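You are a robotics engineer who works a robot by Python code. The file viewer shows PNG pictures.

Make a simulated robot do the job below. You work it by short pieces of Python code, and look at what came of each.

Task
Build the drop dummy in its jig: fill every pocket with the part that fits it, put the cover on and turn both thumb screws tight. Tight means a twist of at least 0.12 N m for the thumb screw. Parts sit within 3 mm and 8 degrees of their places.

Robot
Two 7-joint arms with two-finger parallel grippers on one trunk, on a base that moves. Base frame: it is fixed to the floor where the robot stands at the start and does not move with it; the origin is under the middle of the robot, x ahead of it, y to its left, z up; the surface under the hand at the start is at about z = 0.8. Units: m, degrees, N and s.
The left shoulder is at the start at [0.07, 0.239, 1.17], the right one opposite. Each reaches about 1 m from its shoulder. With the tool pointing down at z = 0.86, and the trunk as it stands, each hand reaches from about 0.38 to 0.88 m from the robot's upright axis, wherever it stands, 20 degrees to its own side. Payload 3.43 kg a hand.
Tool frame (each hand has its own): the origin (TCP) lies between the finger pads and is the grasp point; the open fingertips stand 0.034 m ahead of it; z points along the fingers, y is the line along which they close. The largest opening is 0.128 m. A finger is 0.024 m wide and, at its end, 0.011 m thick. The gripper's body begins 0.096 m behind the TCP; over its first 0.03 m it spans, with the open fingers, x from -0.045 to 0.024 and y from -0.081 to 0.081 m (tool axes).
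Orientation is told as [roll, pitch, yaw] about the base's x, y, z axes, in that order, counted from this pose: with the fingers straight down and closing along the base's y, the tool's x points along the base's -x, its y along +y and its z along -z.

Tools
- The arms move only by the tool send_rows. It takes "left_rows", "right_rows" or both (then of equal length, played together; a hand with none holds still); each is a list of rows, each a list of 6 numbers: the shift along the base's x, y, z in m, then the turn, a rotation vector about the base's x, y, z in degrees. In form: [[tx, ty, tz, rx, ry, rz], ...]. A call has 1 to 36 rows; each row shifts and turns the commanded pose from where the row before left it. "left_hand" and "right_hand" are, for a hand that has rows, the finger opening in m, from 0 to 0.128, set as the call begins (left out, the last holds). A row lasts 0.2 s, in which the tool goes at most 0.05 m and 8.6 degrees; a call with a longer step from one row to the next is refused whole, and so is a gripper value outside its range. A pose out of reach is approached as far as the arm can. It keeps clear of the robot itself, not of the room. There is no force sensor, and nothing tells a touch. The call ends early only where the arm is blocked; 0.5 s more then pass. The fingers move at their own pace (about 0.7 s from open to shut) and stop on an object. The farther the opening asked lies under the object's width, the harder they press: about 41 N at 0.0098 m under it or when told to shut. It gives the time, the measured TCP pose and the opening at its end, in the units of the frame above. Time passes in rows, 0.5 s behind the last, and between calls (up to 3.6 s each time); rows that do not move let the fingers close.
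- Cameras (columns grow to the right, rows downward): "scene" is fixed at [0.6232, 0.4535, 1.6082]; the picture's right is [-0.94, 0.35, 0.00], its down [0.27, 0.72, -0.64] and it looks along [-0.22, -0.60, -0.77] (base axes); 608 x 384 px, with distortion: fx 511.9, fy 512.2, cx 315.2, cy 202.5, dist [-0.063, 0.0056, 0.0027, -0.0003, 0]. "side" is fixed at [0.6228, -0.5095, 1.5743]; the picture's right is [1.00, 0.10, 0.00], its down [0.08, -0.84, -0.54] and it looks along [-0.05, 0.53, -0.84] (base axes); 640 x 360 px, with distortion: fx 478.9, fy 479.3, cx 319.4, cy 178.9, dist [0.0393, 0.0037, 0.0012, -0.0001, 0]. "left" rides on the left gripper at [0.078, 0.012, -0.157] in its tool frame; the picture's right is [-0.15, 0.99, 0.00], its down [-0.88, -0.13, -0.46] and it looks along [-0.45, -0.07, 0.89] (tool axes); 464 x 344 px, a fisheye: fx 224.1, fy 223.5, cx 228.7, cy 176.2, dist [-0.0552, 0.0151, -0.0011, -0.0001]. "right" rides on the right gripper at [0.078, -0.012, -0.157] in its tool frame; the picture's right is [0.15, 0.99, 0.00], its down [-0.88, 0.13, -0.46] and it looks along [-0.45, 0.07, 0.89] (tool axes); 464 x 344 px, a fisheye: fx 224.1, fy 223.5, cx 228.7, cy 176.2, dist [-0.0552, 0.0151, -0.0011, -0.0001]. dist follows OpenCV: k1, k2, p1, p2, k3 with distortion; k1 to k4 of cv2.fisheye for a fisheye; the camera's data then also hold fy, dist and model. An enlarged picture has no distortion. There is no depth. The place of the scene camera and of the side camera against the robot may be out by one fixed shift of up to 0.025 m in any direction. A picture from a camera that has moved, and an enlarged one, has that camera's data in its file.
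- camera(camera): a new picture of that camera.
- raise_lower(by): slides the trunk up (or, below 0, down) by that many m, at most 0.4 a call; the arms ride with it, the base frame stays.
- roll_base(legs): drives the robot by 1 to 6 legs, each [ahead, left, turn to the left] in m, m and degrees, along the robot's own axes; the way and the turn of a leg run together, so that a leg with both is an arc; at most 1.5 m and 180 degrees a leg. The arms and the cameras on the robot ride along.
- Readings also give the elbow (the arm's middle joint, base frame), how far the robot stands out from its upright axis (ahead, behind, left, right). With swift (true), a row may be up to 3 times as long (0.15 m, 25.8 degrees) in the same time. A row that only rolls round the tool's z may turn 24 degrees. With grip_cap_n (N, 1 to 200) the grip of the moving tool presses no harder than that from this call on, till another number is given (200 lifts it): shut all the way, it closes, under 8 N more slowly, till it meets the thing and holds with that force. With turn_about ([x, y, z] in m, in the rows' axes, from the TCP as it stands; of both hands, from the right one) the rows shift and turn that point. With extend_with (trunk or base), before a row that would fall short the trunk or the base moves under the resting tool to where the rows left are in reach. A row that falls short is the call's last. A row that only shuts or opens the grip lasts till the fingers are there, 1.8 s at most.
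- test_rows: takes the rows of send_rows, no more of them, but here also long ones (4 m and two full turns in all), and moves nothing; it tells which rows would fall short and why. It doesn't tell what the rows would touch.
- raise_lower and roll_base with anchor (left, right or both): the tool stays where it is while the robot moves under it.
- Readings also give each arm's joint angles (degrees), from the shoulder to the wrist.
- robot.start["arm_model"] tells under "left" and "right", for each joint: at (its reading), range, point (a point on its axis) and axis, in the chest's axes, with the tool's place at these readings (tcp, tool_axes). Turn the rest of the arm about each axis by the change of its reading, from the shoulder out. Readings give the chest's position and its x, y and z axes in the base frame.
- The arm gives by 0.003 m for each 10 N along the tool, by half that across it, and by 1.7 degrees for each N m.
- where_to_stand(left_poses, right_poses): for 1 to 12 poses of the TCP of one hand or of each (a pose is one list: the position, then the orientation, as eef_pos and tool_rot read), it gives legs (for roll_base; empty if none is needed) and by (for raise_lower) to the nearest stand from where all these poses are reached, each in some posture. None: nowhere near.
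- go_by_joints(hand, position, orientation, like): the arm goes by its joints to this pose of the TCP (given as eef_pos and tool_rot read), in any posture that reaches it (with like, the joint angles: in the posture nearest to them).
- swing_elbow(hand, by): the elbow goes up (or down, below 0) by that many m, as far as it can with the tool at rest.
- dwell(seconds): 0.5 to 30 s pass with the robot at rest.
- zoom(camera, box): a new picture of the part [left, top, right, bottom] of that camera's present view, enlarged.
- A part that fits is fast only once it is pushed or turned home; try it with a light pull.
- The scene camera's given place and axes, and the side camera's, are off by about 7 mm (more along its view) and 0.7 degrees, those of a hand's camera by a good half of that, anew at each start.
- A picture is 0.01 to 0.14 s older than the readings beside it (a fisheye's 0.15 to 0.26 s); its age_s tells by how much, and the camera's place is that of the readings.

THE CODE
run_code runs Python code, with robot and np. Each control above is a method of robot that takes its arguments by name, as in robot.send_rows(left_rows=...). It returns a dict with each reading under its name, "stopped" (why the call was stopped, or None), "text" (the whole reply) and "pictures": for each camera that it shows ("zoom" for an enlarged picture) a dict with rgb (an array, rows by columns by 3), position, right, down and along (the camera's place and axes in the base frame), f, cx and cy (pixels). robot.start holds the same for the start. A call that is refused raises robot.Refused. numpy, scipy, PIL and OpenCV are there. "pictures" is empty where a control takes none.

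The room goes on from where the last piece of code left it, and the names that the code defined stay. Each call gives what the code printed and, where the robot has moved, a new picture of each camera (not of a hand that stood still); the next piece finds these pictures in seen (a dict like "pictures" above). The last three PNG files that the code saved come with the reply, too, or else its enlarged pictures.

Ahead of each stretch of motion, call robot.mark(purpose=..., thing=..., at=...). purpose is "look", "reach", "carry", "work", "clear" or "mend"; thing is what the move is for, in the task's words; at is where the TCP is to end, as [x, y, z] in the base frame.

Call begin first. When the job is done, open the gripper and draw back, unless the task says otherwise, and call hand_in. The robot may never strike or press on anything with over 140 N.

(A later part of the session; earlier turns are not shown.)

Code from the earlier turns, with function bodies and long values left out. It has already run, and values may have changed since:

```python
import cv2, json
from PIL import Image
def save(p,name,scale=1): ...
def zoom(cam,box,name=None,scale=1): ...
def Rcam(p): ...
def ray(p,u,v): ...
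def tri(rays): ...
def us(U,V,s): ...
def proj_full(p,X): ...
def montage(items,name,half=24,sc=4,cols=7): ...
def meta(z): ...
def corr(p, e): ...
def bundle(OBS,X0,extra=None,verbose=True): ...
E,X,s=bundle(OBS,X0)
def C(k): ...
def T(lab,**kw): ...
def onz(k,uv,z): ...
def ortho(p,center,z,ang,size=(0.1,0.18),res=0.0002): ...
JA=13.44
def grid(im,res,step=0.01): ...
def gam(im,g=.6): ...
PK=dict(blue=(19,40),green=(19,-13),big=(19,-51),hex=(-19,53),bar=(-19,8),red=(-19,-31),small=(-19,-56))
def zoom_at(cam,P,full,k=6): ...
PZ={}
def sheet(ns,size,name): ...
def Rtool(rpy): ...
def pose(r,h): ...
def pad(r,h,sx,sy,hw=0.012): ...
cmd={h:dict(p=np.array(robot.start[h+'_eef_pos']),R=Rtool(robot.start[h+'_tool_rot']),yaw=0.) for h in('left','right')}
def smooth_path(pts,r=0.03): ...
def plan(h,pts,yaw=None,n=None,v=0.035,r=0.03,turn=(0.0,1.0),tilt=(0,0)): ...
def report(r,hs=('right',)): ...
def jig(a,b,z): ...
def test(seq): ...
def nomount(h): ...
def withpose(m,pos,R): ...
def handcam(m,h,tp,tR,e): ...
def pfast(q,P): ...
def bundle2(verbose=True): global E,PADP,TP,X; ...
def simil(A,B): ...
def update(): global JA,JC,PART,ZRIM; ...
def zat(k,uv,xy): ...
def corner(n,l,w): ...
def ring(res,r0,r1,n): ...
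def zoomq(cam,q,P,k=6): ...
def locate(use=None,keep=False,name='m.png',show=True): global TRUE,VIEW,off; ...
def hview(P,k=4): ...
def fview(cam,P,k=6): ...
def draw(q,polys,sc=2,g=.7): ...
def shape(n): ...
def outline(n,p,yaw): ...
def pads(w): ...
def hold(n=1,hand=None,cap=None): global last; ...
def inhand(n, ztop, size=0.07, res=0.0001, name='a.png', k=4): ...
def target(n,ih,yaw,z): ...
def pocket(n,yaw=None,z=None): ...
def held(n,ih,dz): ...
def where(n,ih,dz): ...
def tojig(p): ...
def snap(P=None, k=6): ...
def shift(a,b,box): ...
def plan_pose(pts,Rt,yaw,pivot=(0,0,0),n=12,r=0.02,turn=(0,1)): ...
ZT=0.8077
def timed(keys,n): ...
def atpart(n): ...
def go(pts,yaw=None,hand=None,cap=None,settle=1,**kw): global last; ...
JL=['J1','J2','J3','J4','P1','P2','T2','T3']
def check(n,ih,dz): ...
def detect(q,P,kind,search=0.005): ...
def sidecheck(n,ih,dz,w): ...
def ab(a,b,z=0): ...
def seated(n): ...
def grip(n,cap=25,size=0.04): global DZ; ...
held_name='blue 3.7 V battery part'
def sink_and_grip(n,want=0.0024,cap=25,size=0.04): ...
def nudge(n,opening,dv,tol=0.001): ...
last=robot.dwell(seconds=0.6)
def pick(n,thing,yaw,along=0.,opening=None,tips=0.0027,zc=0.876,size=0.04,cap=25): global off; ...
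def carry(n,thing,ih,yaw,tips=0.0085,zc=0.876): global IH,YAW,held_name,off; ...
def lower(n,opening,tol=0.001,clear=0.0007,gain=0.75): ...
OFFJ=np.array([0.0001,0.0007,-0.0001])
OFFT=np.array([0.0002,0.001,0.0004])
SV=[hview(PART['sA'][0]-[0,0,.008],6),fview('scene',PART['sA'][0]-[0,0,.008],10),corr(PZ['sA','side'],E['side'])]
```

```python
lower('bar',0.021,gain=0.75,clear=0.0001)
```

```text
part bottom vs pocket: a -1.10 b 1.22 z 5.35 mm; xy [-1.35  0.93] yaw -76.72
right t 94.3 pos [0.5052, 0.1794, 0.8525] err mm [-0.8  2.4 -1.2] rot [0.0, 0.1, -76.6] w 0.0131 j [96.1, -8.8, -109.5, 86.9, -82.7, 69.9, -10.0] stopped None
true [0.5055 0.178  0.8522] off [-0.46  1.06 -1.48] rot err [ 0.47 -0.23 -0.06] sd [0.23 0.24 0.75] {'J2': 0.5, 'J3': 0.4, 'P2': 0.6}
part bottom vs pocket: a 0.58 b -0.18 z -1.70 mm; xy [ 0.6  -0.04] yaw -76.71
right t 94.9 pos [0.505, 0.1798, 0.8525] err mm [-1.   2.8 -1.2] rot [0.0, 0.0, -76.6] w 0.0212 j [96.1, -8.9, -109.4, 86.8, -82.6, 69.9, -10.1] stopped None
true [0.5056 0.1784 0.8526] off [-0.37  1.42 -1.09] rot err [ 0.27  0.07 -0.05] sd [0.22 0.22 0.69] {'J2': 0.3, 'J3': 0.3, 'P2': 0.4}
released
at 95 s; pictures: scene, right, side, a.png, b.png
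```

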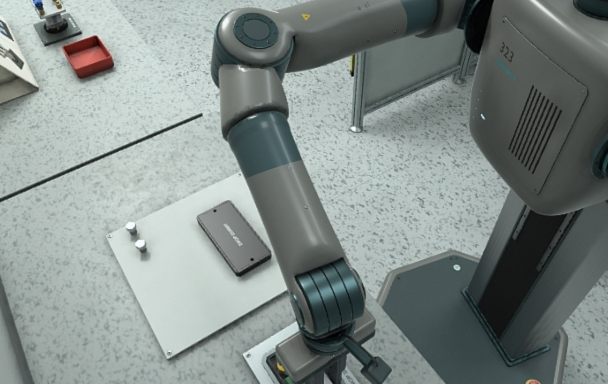

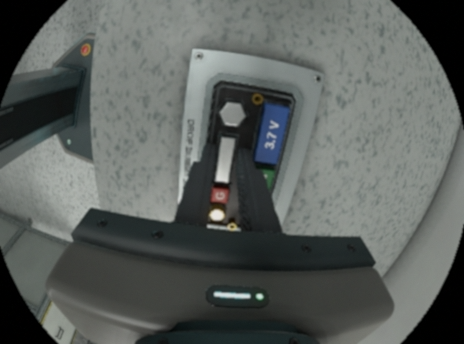

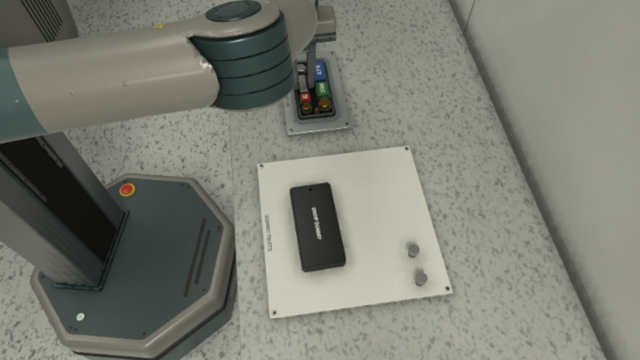

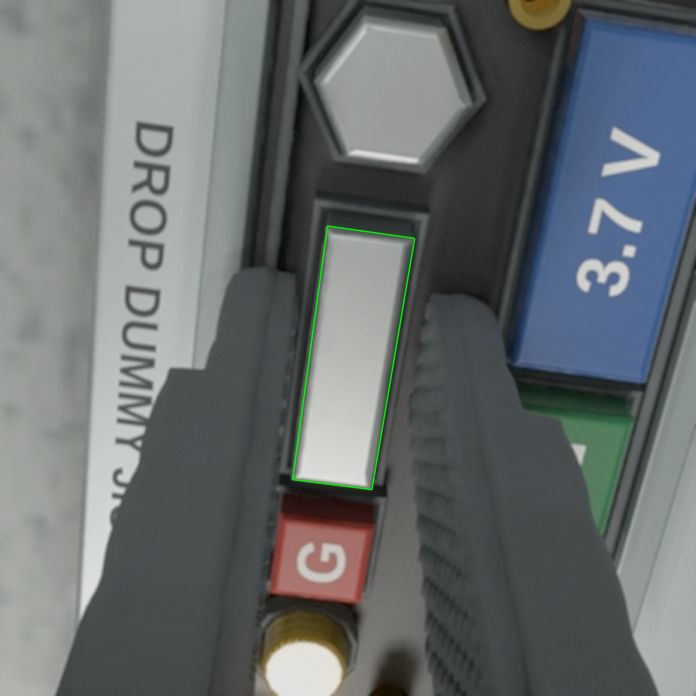

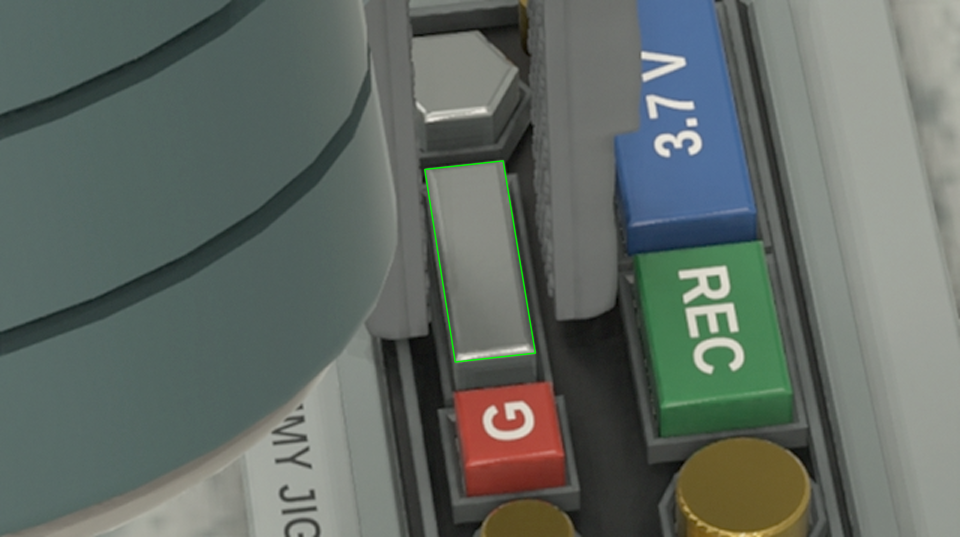

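```python
CC=(X['H1']+X['H2'])/2;dl=X['H2']-X['H1'];CA=np.degrees(np.arctan2(dl[1],dl[0]))-90;print(CC,CA)
def tocov(p):
    d=np.array(p[:2])-CC[:2];t=np.radians(CA);return np.round([(d[0]*np.cos(t)+d[1]*np.sin(t))*1e3,(-d[0]*np.sin(t)+d[1]*np.cos(t))*1e3],1)
for k,uv in [('s_cov2',(376,401)),('s_cov2',(405,421)),('s_cov2',(704,371)),('s_cov2',(721,343)),('s_cov1',(321,270)),('s_cov1',(340,249)),('s_cov1',(612,208)),('s_cov1',(636,221))]:
    print(k,tocov(onz(k,uv,CC[2])))
p=onz('s_cov2',(405,421),CC[2]);print('bottom',zat('s_cov2',(405,441),p));p=onz('s_cov2',(704,371),CC[2]);print(zat('s_cov2',(703,391),p))
for a,b in [((37,160),(470,166)),((353,123),(178,344)),((385,85),(163,409))]:
    print(tojig(T('nest',s_b2=a,c_jig=b)))
Image.fromarray(np.hstack([cv2.resize(gam(np.ascontiguousarray(q['rgb'])),None,fx=700/q['rgb'].shape[0],fy=700/q['rgb'].shape[0],interpolation=cv2.INTER_CUBIC)[:,o:o+600] for q,o in zip(SV,(50,250,320))])).save('a.png')
z=zoom('side',[292,100,337,126],'s_edge',2)
Image.fromarray(gam(cv2.resize(np.ascontiguousarray(z['rgb']),None,fx=2,fy=2),.55)).save('s_edge.png')
```

```text
[ 0.5659812  -0.14551984  0.82241728] 15.13066037446751
s_cov2 [-37.7 -75.3]
s_cov2 [-32.3 -80.9]
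s_cov2 [ 32.9 -80.8]
s_cov2 [ 37.8 -75.1]
s_cov1 [-37.6  74.6]
s_cov1 [-32.3  79.5]
s_cov1 [33.3 79.5]
s_cov1 [38.2 74.9]
bottom (np.float64(0.8108), np.float64(0.41))
(np.float64(0.811), np.float64(0.16))
nest [510.4  81.1 812.4] [0.98 0.98]
[-36.1 -87.4]
nest [581.2  97.5 812.7] [0.11 0.11]
[ 36.6 -87.8]
nest [587.9 109.7 812. ] [0.24 0.24]
[ 45.9 -77.5]
at 95 s; pictures: a.png, s_edge.png
```

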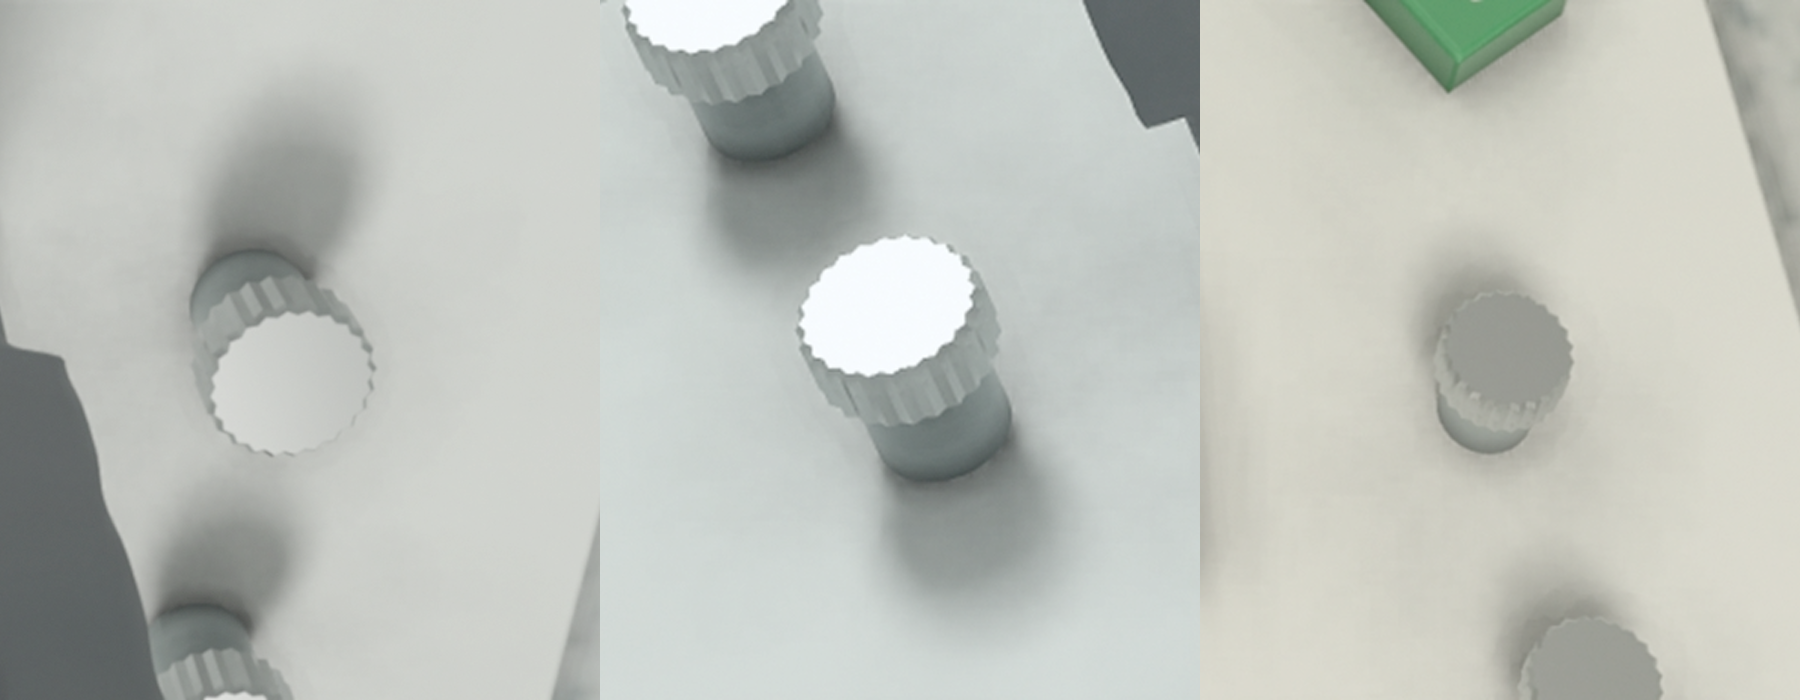

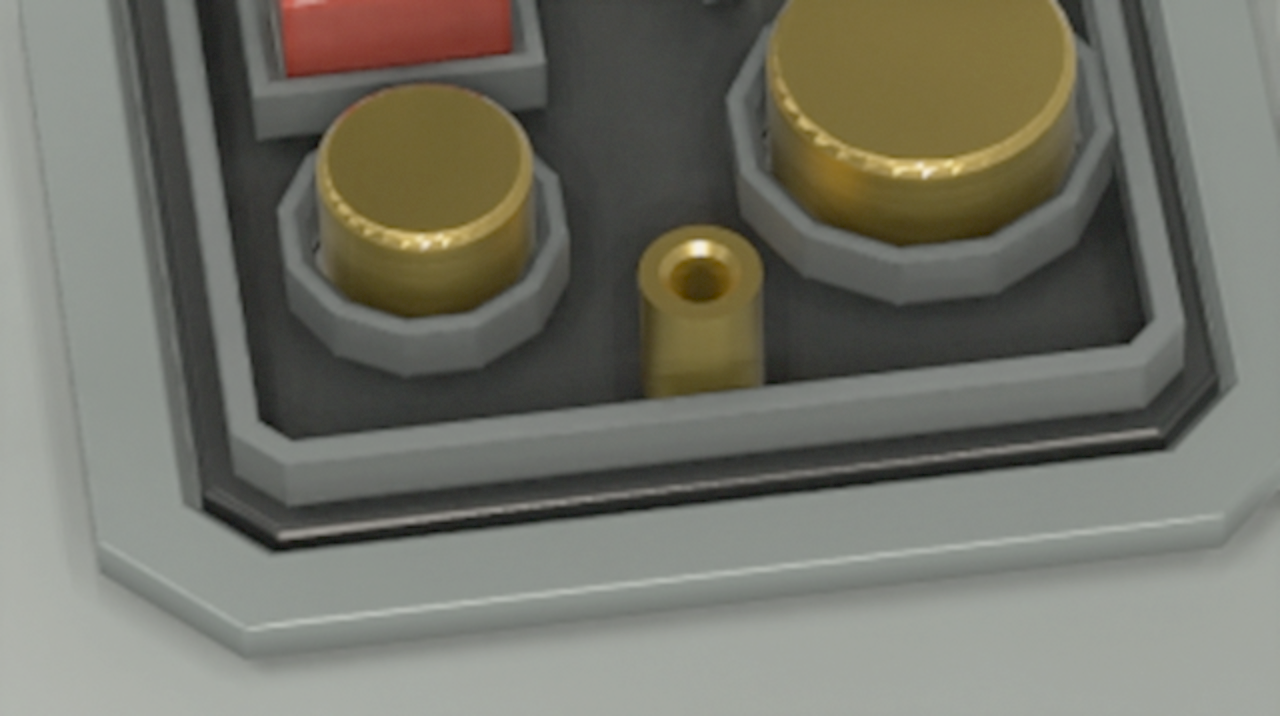

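```python
def covshape():
    l,w,c=0.080,0.038,0.0053
    return np.array([[l,w-c],[l-c,w],[-l+c,w],[-l,w-c],[-l,-w+c],[-l+c,-w],[l-c,-w],[l,-w+c]])
_shape=shape
def shape(n): return covshape() if n=='cover' else _shape(n)
PART['cover']=(CC,CA-90);PK['cover']=(0,0)
c=cmd['right']['p'];g=np.r_[CC[:2],ZT+0.003+PADP[2]];h=g-OFFT
rows,new=plan('right',[[c[0],c[1],0.878],[h[0],h[1],0.878],h],CA-90,r=0.014,v=0.034,turn=(.1,.8))
zs=c[2]+np.cumsum(np.array(rows)[:,2]);k=int(np.argmax(zs>0.872))+1;print(k,zs.round(3))
robot.mark(purpose='clear',thing=held_name,at=[float(c[0]),float(c[1]),0.876])
go([c+[0,0,0.021]],n=3,settle=0)
robot.mark(purpose='reach',thing='cover',at=g.tolist());c=cmd['right']['p'];off=OFFT.copy()
go([[c[0]+(h[0]-c[0])*.1,c[1]+(h[1]-c[1])*.1,0.879],[h[0],h[1],0.879],h],CA-90,hand=0.094,r=0.014,v=0.036,settle=1)
atpart('cover')
P=jig(0,0,ZRIM+.004);Image.fromarray(draw(fview('side',P,5),[(pocket(n,z=ZRIM+0.0063),(0,255,0)) for n in PK if n!='cover'],2)).save('b.png')
```

```text
3 [0.858 0.871 0.878 0.878 0.878 0.878 0.878 0.878 0.878 0.878 0.878 0.878
 0.862 0.849 0.845]
right t 95.9 pos [0.5032, 0.1789, 0.8729] err mm [-2.8  1.9 -1.8] rot [0.0, 0.0, -76.6] w 0.0212 j [98.0, -8.6, -108.7, 87.5, -80.9, 70.5, -10.2] stopped None
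right t 99.3 pos [0.5686, -0.145, 0.8449] err mm [2.8 1.5 0.4] rot [-0.2, 0.0, -75.0] w 0.0939 j [99.2, 31.0, -116.8, 107.4, -88.8, 66.7, -30.7] stopped None
true [ 0.5686 -0.1453  0.8457] off [2.84 1.19 1.17] rot err [-0.06  0.1  -0.17] sd [0.14 0.11 0.38] {'T3': 0.3, 'H1': 0.2, 'H2': 0.2}
part in hand axes: along -0.51 across -2.60; tips over tray 3.77
at 99 s; pictures: scene, right, side, m.png, a.png, b.png
```

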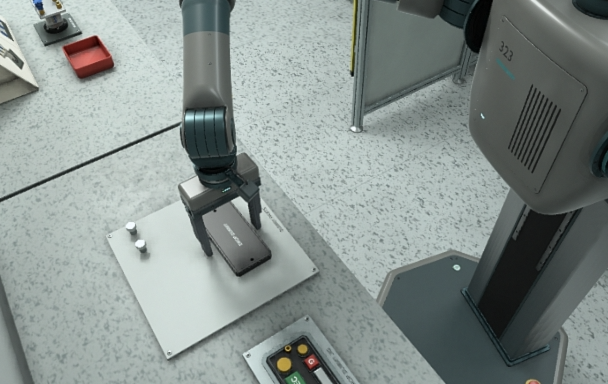

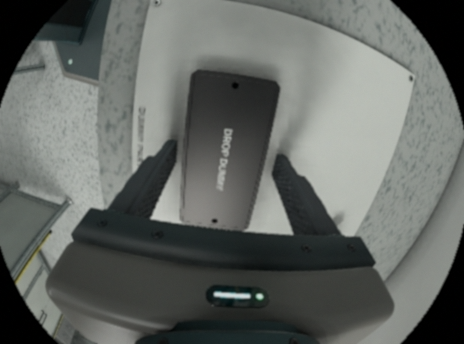

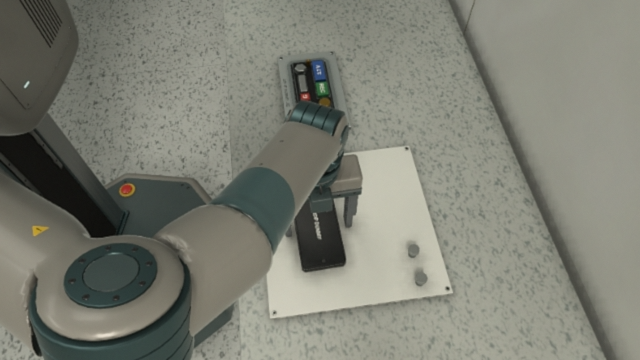

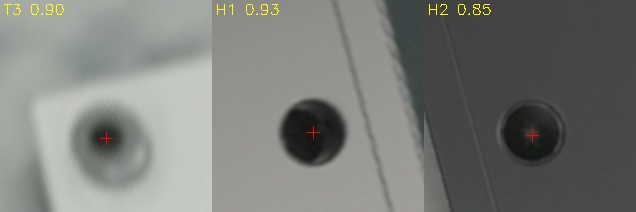

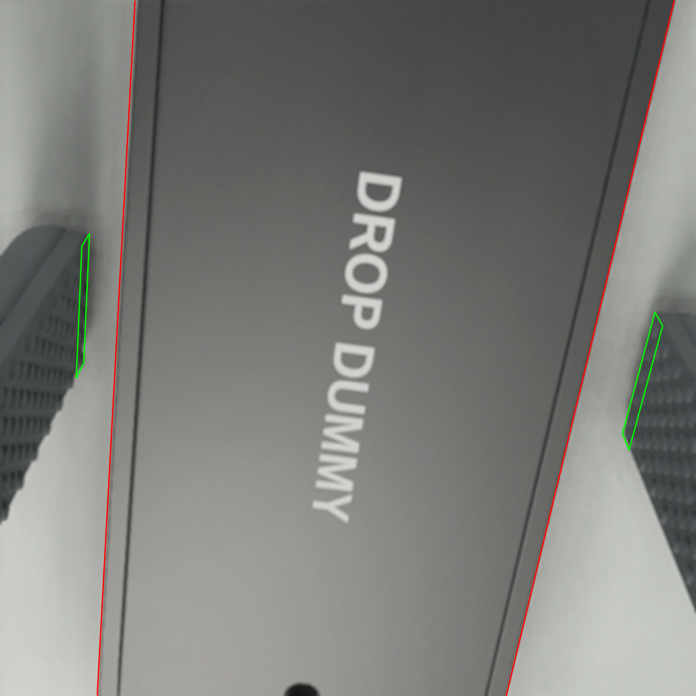

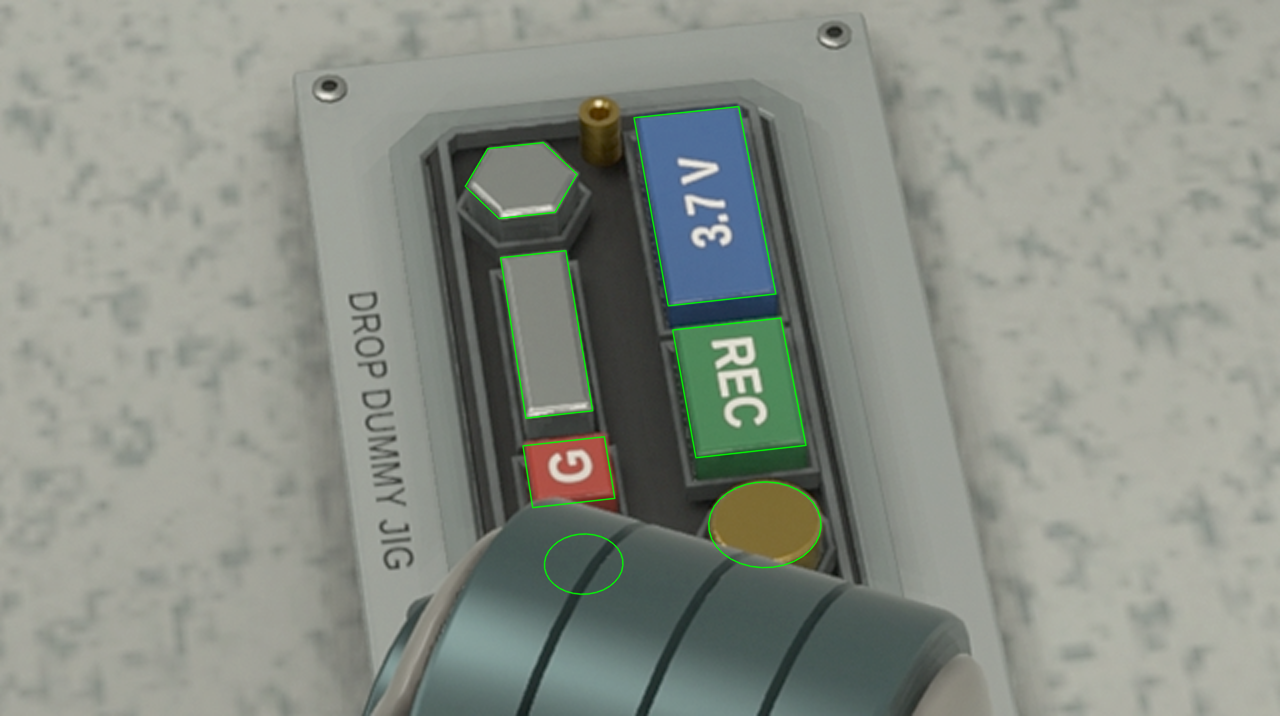

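```python
hold(1,hand=0.0,cap=30)
HD=np.linalg.norm(X['H1']-X['H2'])
def cover_in_hand(guess,name='m.png'):
    # guess: tool-frame points of H1,H2; returns refined tool-frame points (cover taken as square to the tool)
    p,R=cmd['right']['p'],cmd['right']['R'];full=robot.camera(camera='right')['pictures']['right']
    q=handcam(full,'right',p,R,E['right']);rays=[];tiles=[]
    for gp in guess:
        P=p+R@gp;z=zoomq('right',q,P);qz=handcam(z,'right',p,R,E['right']);Q,sc,im,c=detect(qz,P,'H')
        t=gam(im,.6).copy();cv2.drawMarker(t,(int(round(c[0])),int(round(c[1]))),(255,0,0),0,12);cv2.putText(t,f'{sc:.2f}',(3,14),0,.5,(255,255,0));tiles.append(t)
        o=R.T@(q['position']-p);rays.append((o,R.T@(Q-p)-o))
    d=[r[1]/r[1][2] for r in rays];k=HD/np.linalg.norm(d[0]-d[1]);out=[o+k*x for x in d]
    Image.fromarray(cv2.resize(np.hstack(tiles),None,fx=2,fy=2)).save(name);print('holes in hand mm',(np.array(out)*1e3).round(2));return out
HH=cover_in_hand([np.array([-0.0695,0,0.0225]),np.array([0.0703,0,0.0225])])
```

```text
right t 100.2 pos [0.5683, -0.1447, 0.8451] err mm [2.5 1.8 0.6] rot [-0.2, -0.2, -75.0] w 0.0755 j [99.3, 30.9, -116.9, 107.5, -88.9, 66.9, -30.5] stopped None
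holes in hand mm [[-6.947e+01  4.000e-02  2.259e+01]
 [ 7.026e+01 -5.800e-01  2.259e+01]]
at 100 s; pictures: scene, right, side, m.png
```

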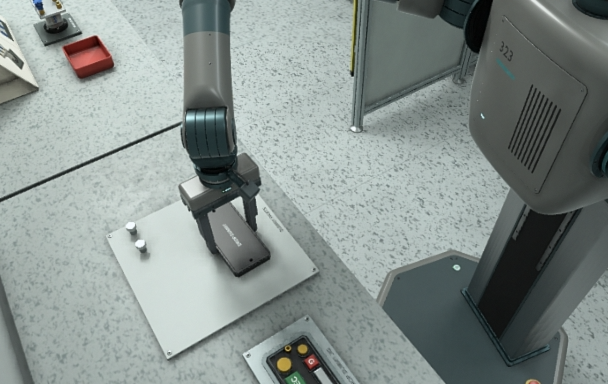

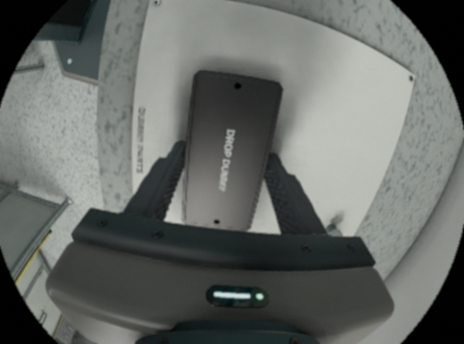

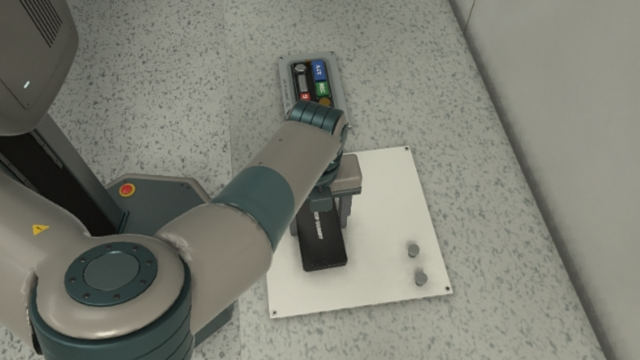

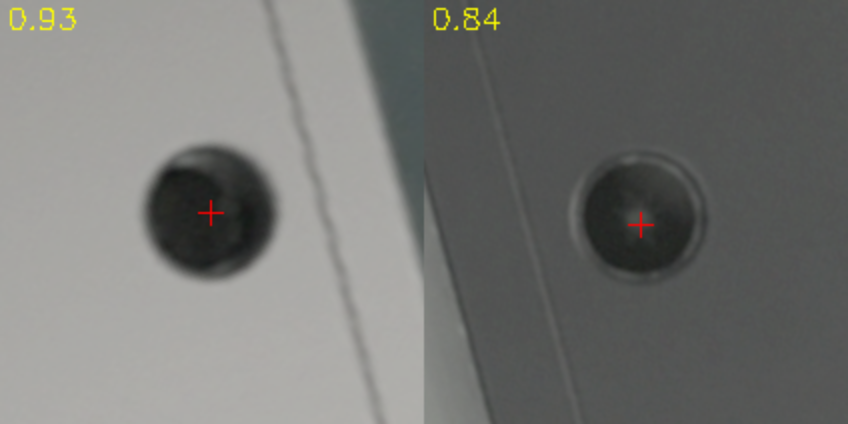

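```python
IH=(-0.4,-0.08);DZ=0.0373;YAW=JA-90-0.15;held_name='cover';off=OFFJ.copy()
tg=target('cover',IH,YAW,0.8228+DZ);c=cmd['right']['p'];h=tg-off
robot.mark(purpose='carry',thing='cover',at=target('cover',IH,YAW,0.8126+DZ).tolist())
go([[c[0],c[1],0.879],[h[0],h[1],0.879],h],YAW,r=0.013,v=0.03,settle=3)
CL=['J1','J2','J3','J4','T2','T3']
def circle(P,r,k=32): return np.array([np.array(P)+[r*np.cos(t),r*np.sin(t),0] for t in np.arange(k)*2*np.pi/k])
def covcheck():
    locate(CL);d=where('cover',IH,DZ);p,R=TRUE
    H=[p+R@np.array([-0.0695,0,0.0226]),p+R@np.array([0.0703,-0.00013,0.0226])]
    print('holes vs posts',[(tojig(a)-tojig(X[b])).round(2) for a,b in zip(H,('P1','P2'))],'z',[round(a[2],4) for a in H])
    pl=[(held('cover',IH,0.0226),(0,255,0))]+[(circle(a,.0033),(0,255,0)) for a in H]+[(circle(X[b],.003),(255,0,0)) for b in('P1','P2')]
    Image.fromarray(np.hstack([draw(hview(H[1],4.5),pl,1.6,.6),draw(hview(H[0],6),pl,1.6,.6)])).save('a.png')
    Image.fromarray(draw(fview('side',jig(0,-45,.82),7),pl+[(held('cover',IH,DZ),(255,255,0))],2,.6)).save('b.png');return d
d=covcheck()
```

```text
right t 104.3 pos [0.5256, 0.1765, 0.8592] err mm [ 0.2  3.1 -1. ] rot [0.0, -0.2, -76.4] w 0.0754 j [96.2, -8.4, -109.3, 84.1, -81.6, 70.7, -13.5] stopped None
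true [0.5249 0.1752 0.8589] off [-0.54  1.78 -1.33] rot err [-0.05 -0.    0.24] sd [0.5  0.34 0.75] {'J2': 0.1, 'J3': 0.1}
part bottom vs pocket: a -0.39 b 1.17 z 3.64 mm; xy [-0.64  1.05] yaw -76.56
holes vs posts [array([-0.2,  1.1]), array([-0.5,  1.3])] z [np.float64(0.8363), np.float64(0.8362)]
at 104 s; pictures: scene, right, side, m.png, a.png, b.png
```

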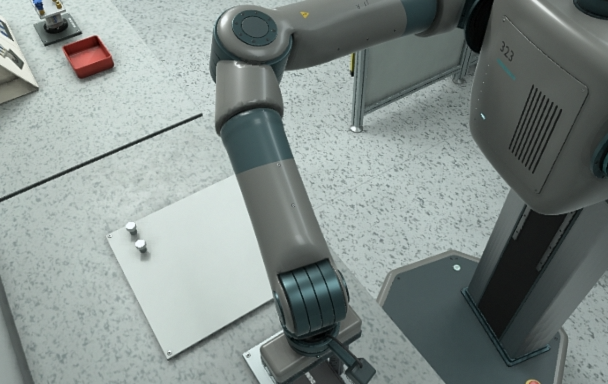

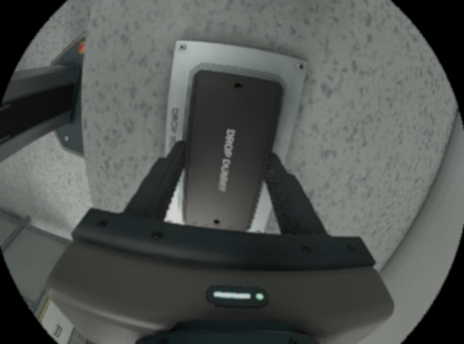

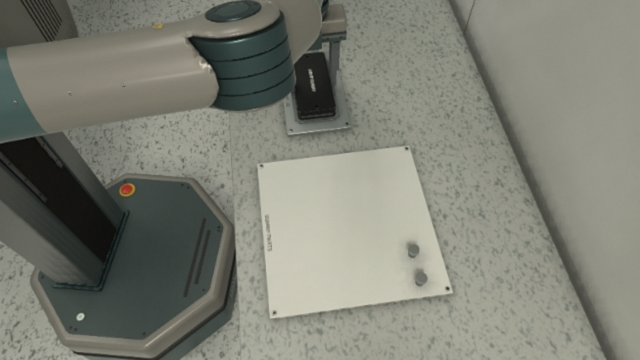

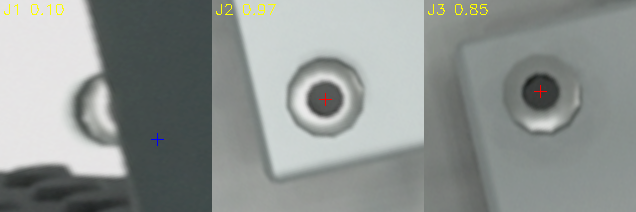

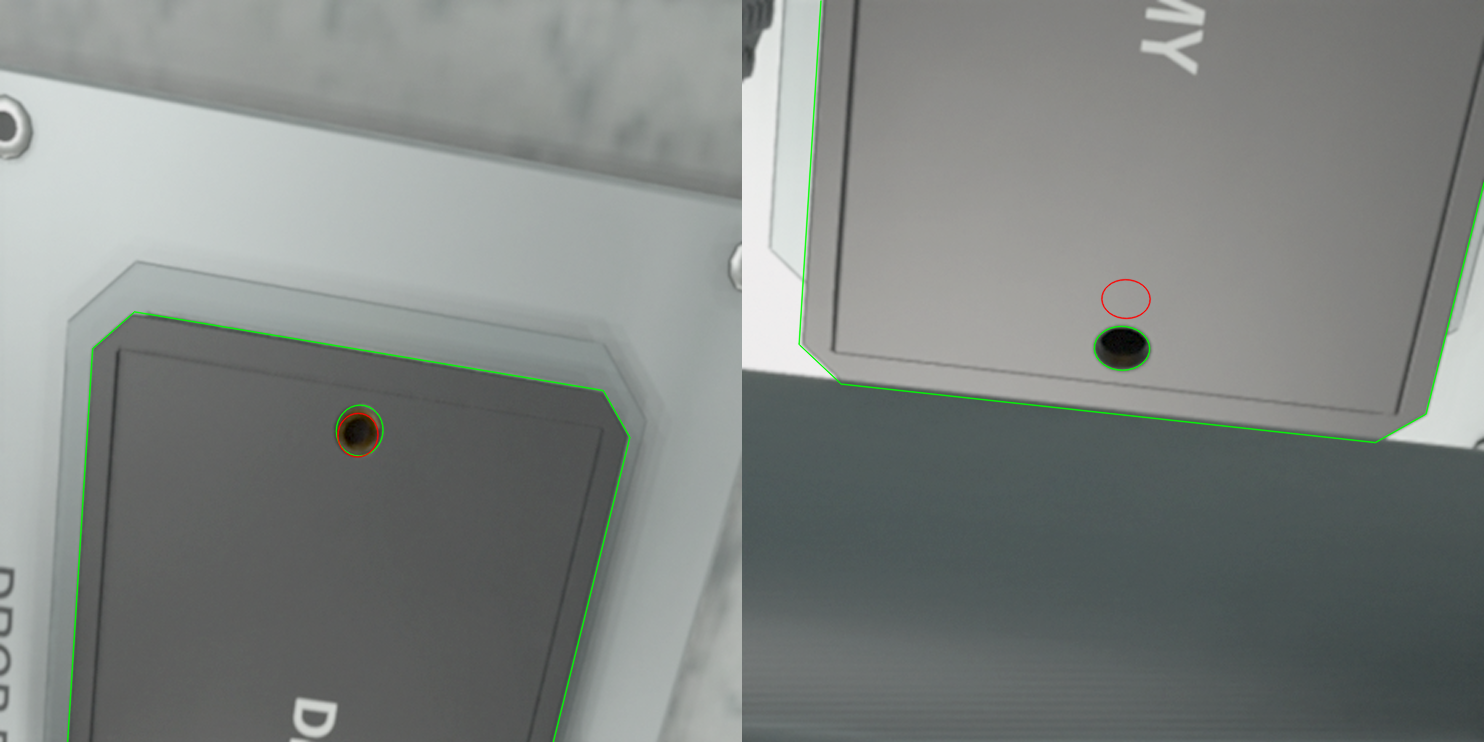

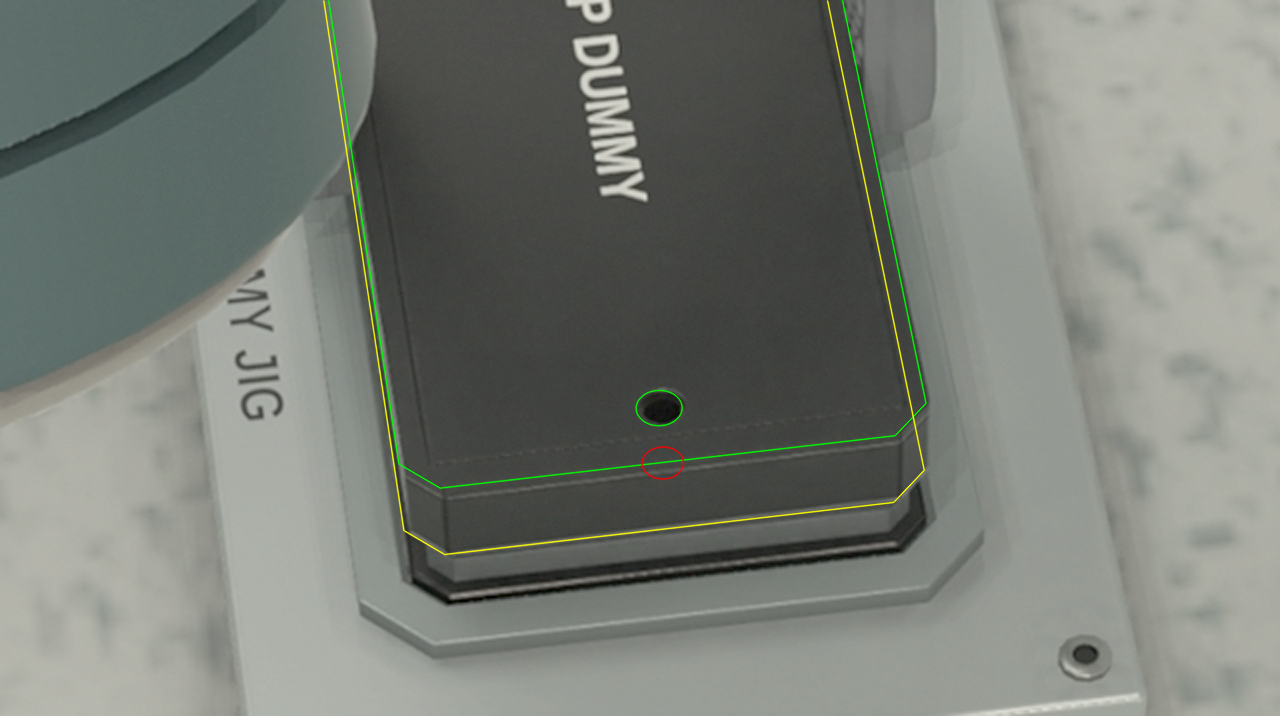

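```python
c=cmd['right']['p']
go([c+ab(.25,-1.1,-1.2),c+ab(.25,-1.1,-10.2)],n=6,r=0.001,settle=3)
d=covcheck()
```

```text
right t 106.2 pos [0.5262, 0.1745, 0.851] err mm [0.3 2.1 1. ] rot [-0.1, -0.2, -76.5] w 0.0754 j [95.5, -8.3, -109.7, 83.7, -82.0, 70.3, -13.7] stopped None
true [0.5256 0.1733 0.8503] off [-0.29  0.89  0.3 ] rot err [ 0.09 -0.01  0.14] sd [0.46 0.29 0.76] {'J2': 0.1, 'J3': 0.1}
part bottom vs pocket: a -0.07 b -0.77 z -4.92 mm; xy [ 0.11 -0.76] yaw -76.67
holes vs posts [array([-0. , -0.9]), array([-0.1, -0.7])] z [np.float64(0.8276), np.float64(0.8278)]
at 106 s; pictures: scene, right, side, m.png, a.png, b.png
```

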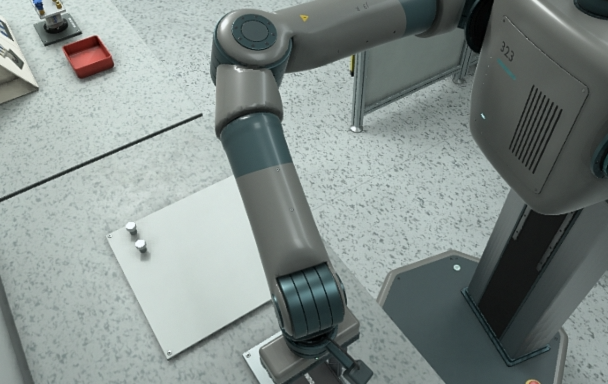

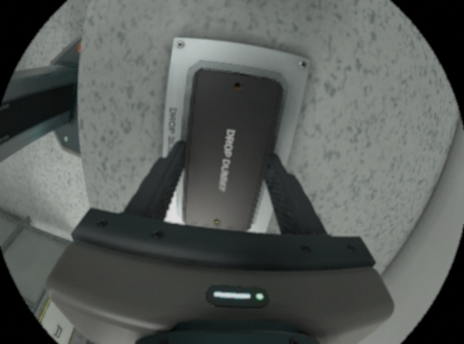

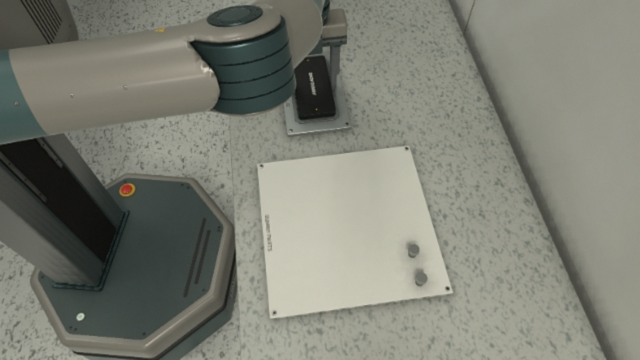

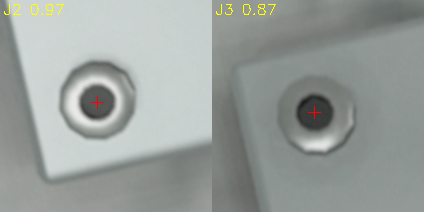

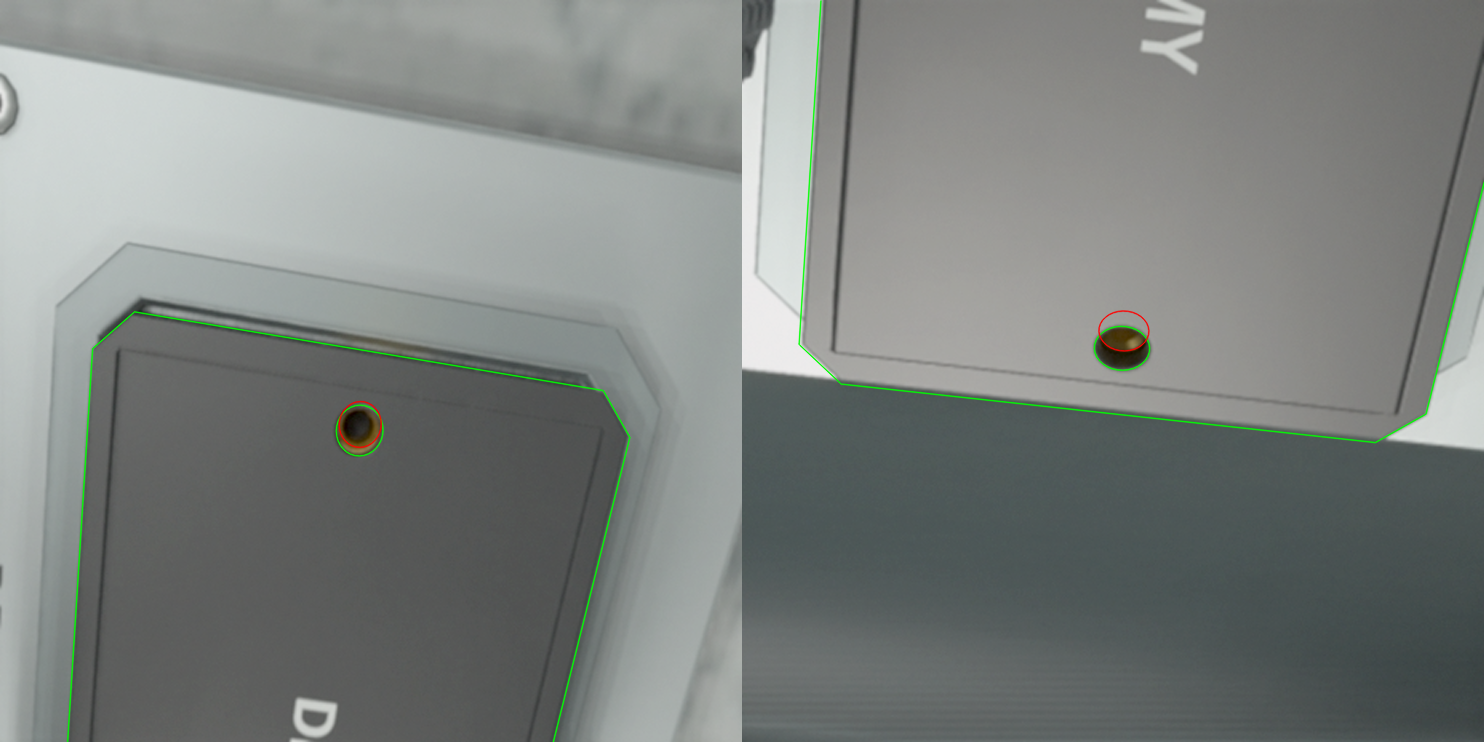

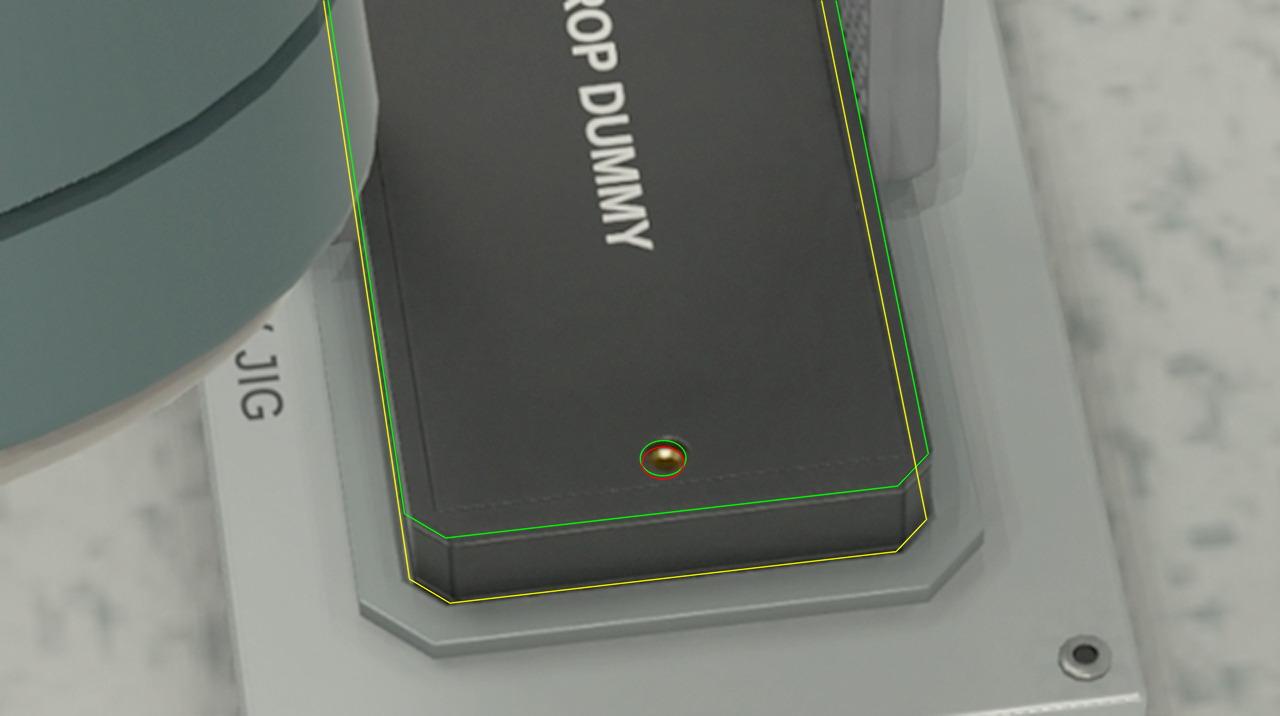

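```python
c=cmd['right']['p']
robot.mark(purpose='work',thing='cover',at=(TRUE[0]+ab(0,.7,-.3)).tolist())
go([c+ab(0,.75,-.2),c+ab(0,.75,-3)],n=3,r=0.0003,settle=3)
d=covcheck()
```

```text
right t 107.5 pos [0.5263, 0.1745, 0.8509] err mm [0.6 1.4 3.9] rot [-0.2, -0.1, -76.6] w 0.0754 j [95.3, -8.4, -109.7, 83.5, -81.9, 70.4, -13.9] stopped None
true [0.5256 0.1732 0.85  ] off [-0.16  0.13  3.  ] rot err [0.15 0.   0.13] sd [0.46 0.3  0.78] {'J2': 0.1, 'J3': 0.1}
part bottom vs pocket: a -0.11 b -0.75 z -5.22 mm; xy [ 0.06 -0.75] yaw -76.68
holes vs posts [array([-0.1, -0.9]), array([-0.1, -0.7])] z [np.float64(0.8272), np.float64(0.8276)]
at 108 s; pictures: scene, side, m.png, a.png, b.png
```

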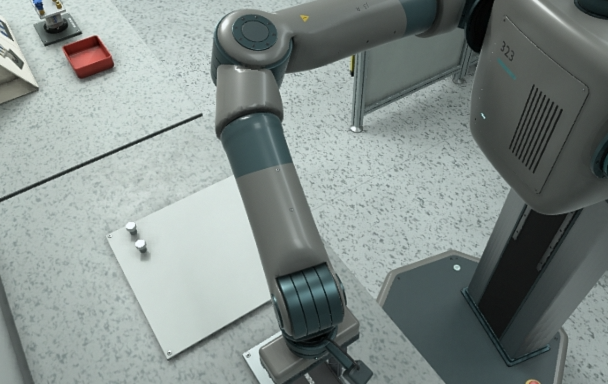

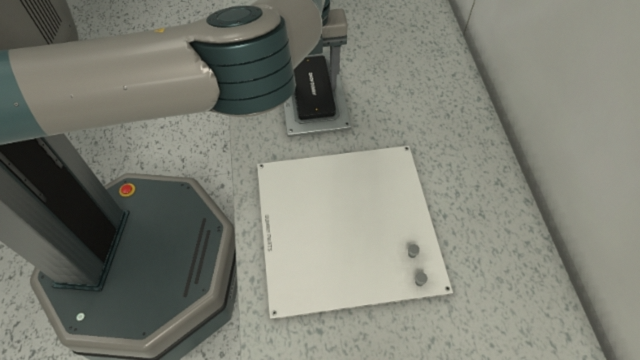

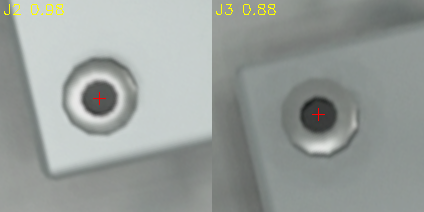

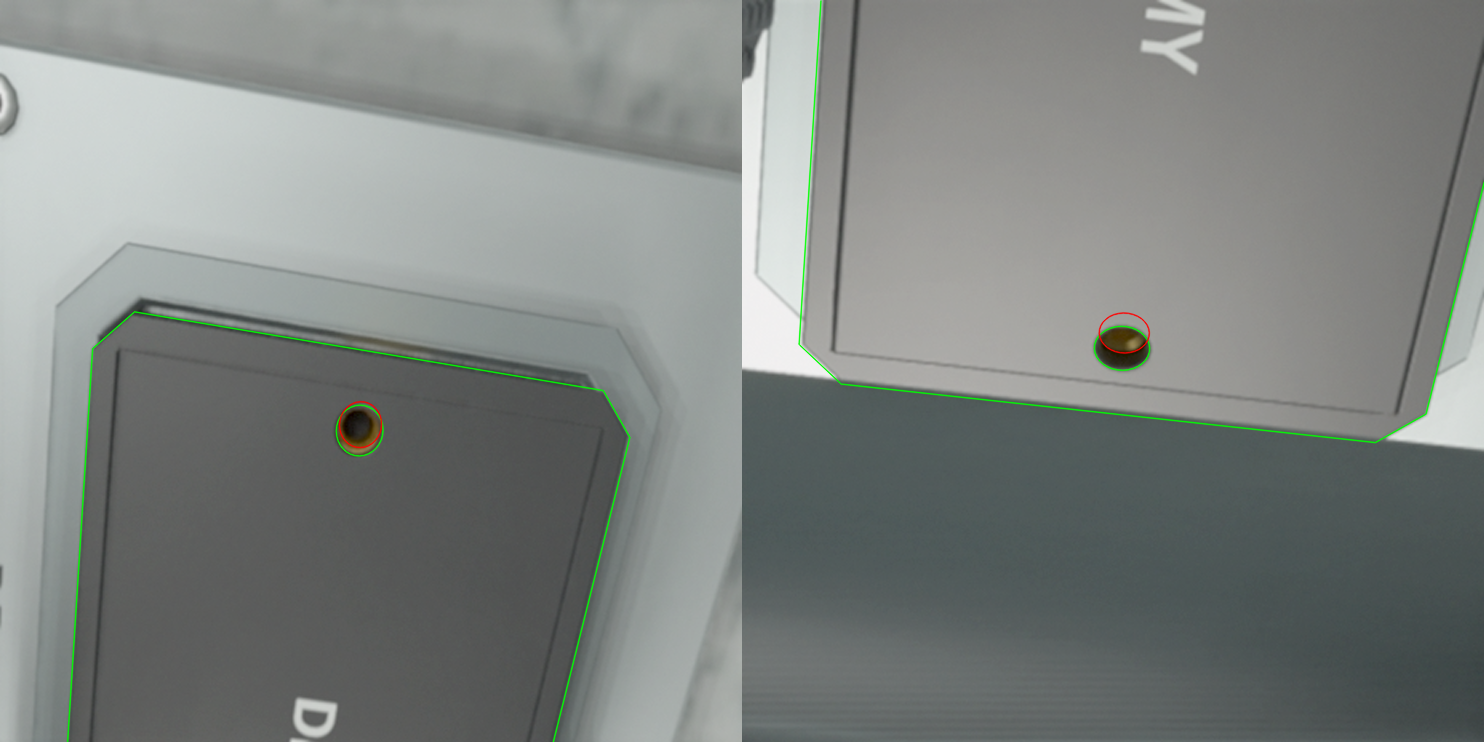

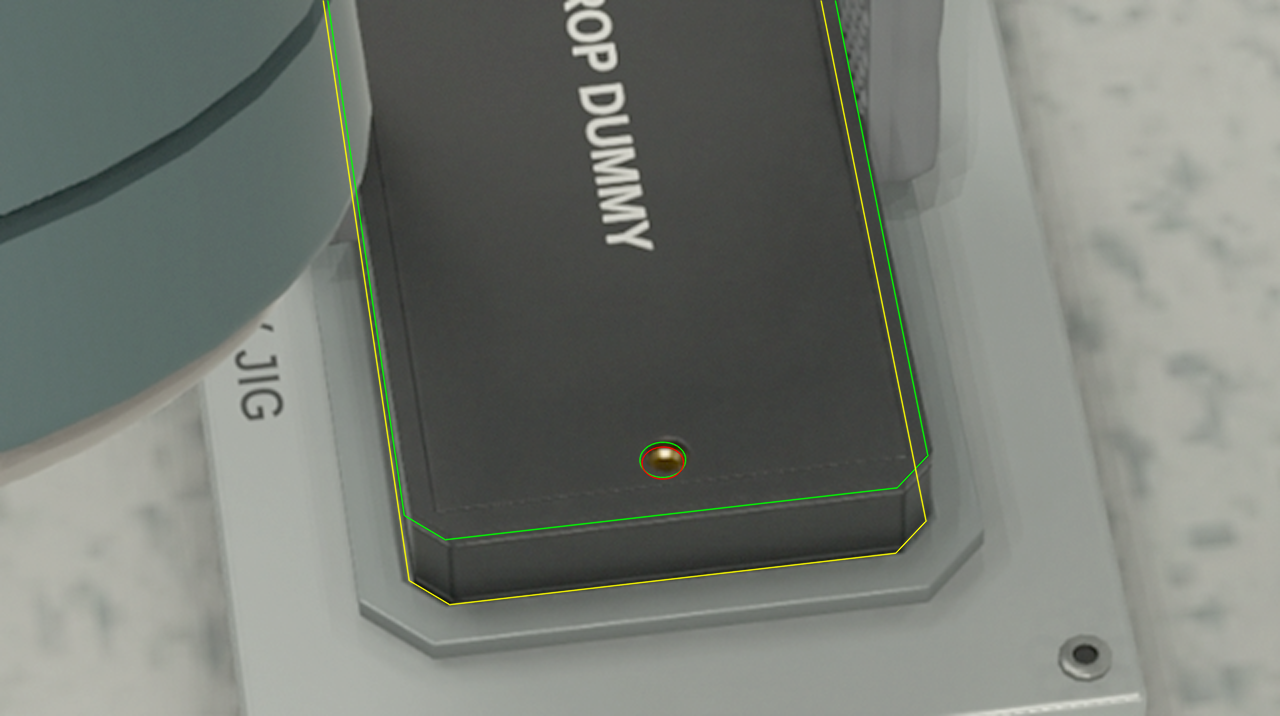

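```python
c=cmd['right']['p']
robot.mark(purpose='clear',thing='cover',at=(c+[0,0,0.03]).tolist())
go([c+[0,0,0.0028]],n=1,settle=0);hold(1,hand=0.088)
go([c+[0,0,0.028]],n=3,settle=0)
ZH=0.8206
def reach_screw(n,yaw,opening=0.032):
    global off
    P=PART[n][0];g=np.r_[P[:2],ZH+0.0006+PADP[2]];c=cmd['right']['p'];h=g-OFFT;off=OFFT.copy()
    robot.mark(purpose='reach',thing='thumb screw',at=g.tolist())
    go([[c[0]+(h[0]-c[0])*.1,c[1]+(h[1]-c[1])*.1,0.889],[h[0],h[1],0.889],h],yaw,hand=opening,r=0.014,v=0.036,turn=(0,.88),settle=3)
    locate(['J1','J4','T1','T2','T3','T4']);d=P-TRUE[0];t=np.radians(yaw)
    print('head in hand axes: along %.2f across %.2f; tips over head bottom %.2f'%((d[0]*np.cos(t)+d[1]*np.sin(t))*1e3,(-d[0]*np.sin(t)+d[1]*np.cos(t))*1e3,(TRUE[0][2]-PADP[2]-ZH)*1e3))
    pl=[(outline(n,P,0),(255,0,0)),(outline(n,np.r_[P[:2],ZH],0),(255,255,0))]+pads(last['right_width'])
    Image.fromarray(np.hstack([draw(hview(P,6),pl,1.5),draw(fview('scene',P,9),pl,696/384)[:696,200:900]])).save('a.png')
    Image.fromarray(draw(fview('side',jig(0,0,.825),5),[],2,.6)).save('b.png')
OFFT=np.array([0.0005,0.0013,0.0002])
reach_screw('sA',-15)
```

```text
right t 107.9 pos [0.5263, 0.1745, 0.8509] err mm [0.6 1.4 1.1] rot [-0.2, -0.1, -76.6] w 0.0754 j [95.4, -8.4, -109.7, 83.5, -81.9, 70.4, -13.9] stopped None
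right t 108.5 pos [0.5254, 0.1752, 0.8487] err mm [-0.3  2.1 -1.1] rot [-0.4, -0.2, -76.6] w 0.0883 j [95.2, -8.5, -109.8, 83.4, -81.9, 70.4, -13.8] stopped None
right t 109.6 pos [0.5245, 0.1747, 0.8754] err mm [-1.2  1.6  0.4] rot [-0.3, -0.2, -76.7] w 0.0883 j [97.4, -7.9, -108.0, 84.6, -80.4, 72.0, -13.6] stopped None
right t 113.6 pos [0.7311, -0.1818, 0.8531] err mm [-1.5  1.3 -2.1] rot [-0.1, 0.1, -14.9] w 0.0322 j [93.0, 24.3, -108.3, 70.4, -81.5, 74.8, -120.6] stopped None
true [ 0.7321 -0.181   0.8547] off [-0.53  2.15 -0.54] rot err [-0.1   0.01  0.06] sd [1.2  0.74 1.38] {'J4': 0.1, 'T3': 0.1}
head in hand axes: along 1.21 across -0.55; tips over head bottom -0.14
at 114 s; pictures: scene, right, side, m.png, a.png, b.png
```

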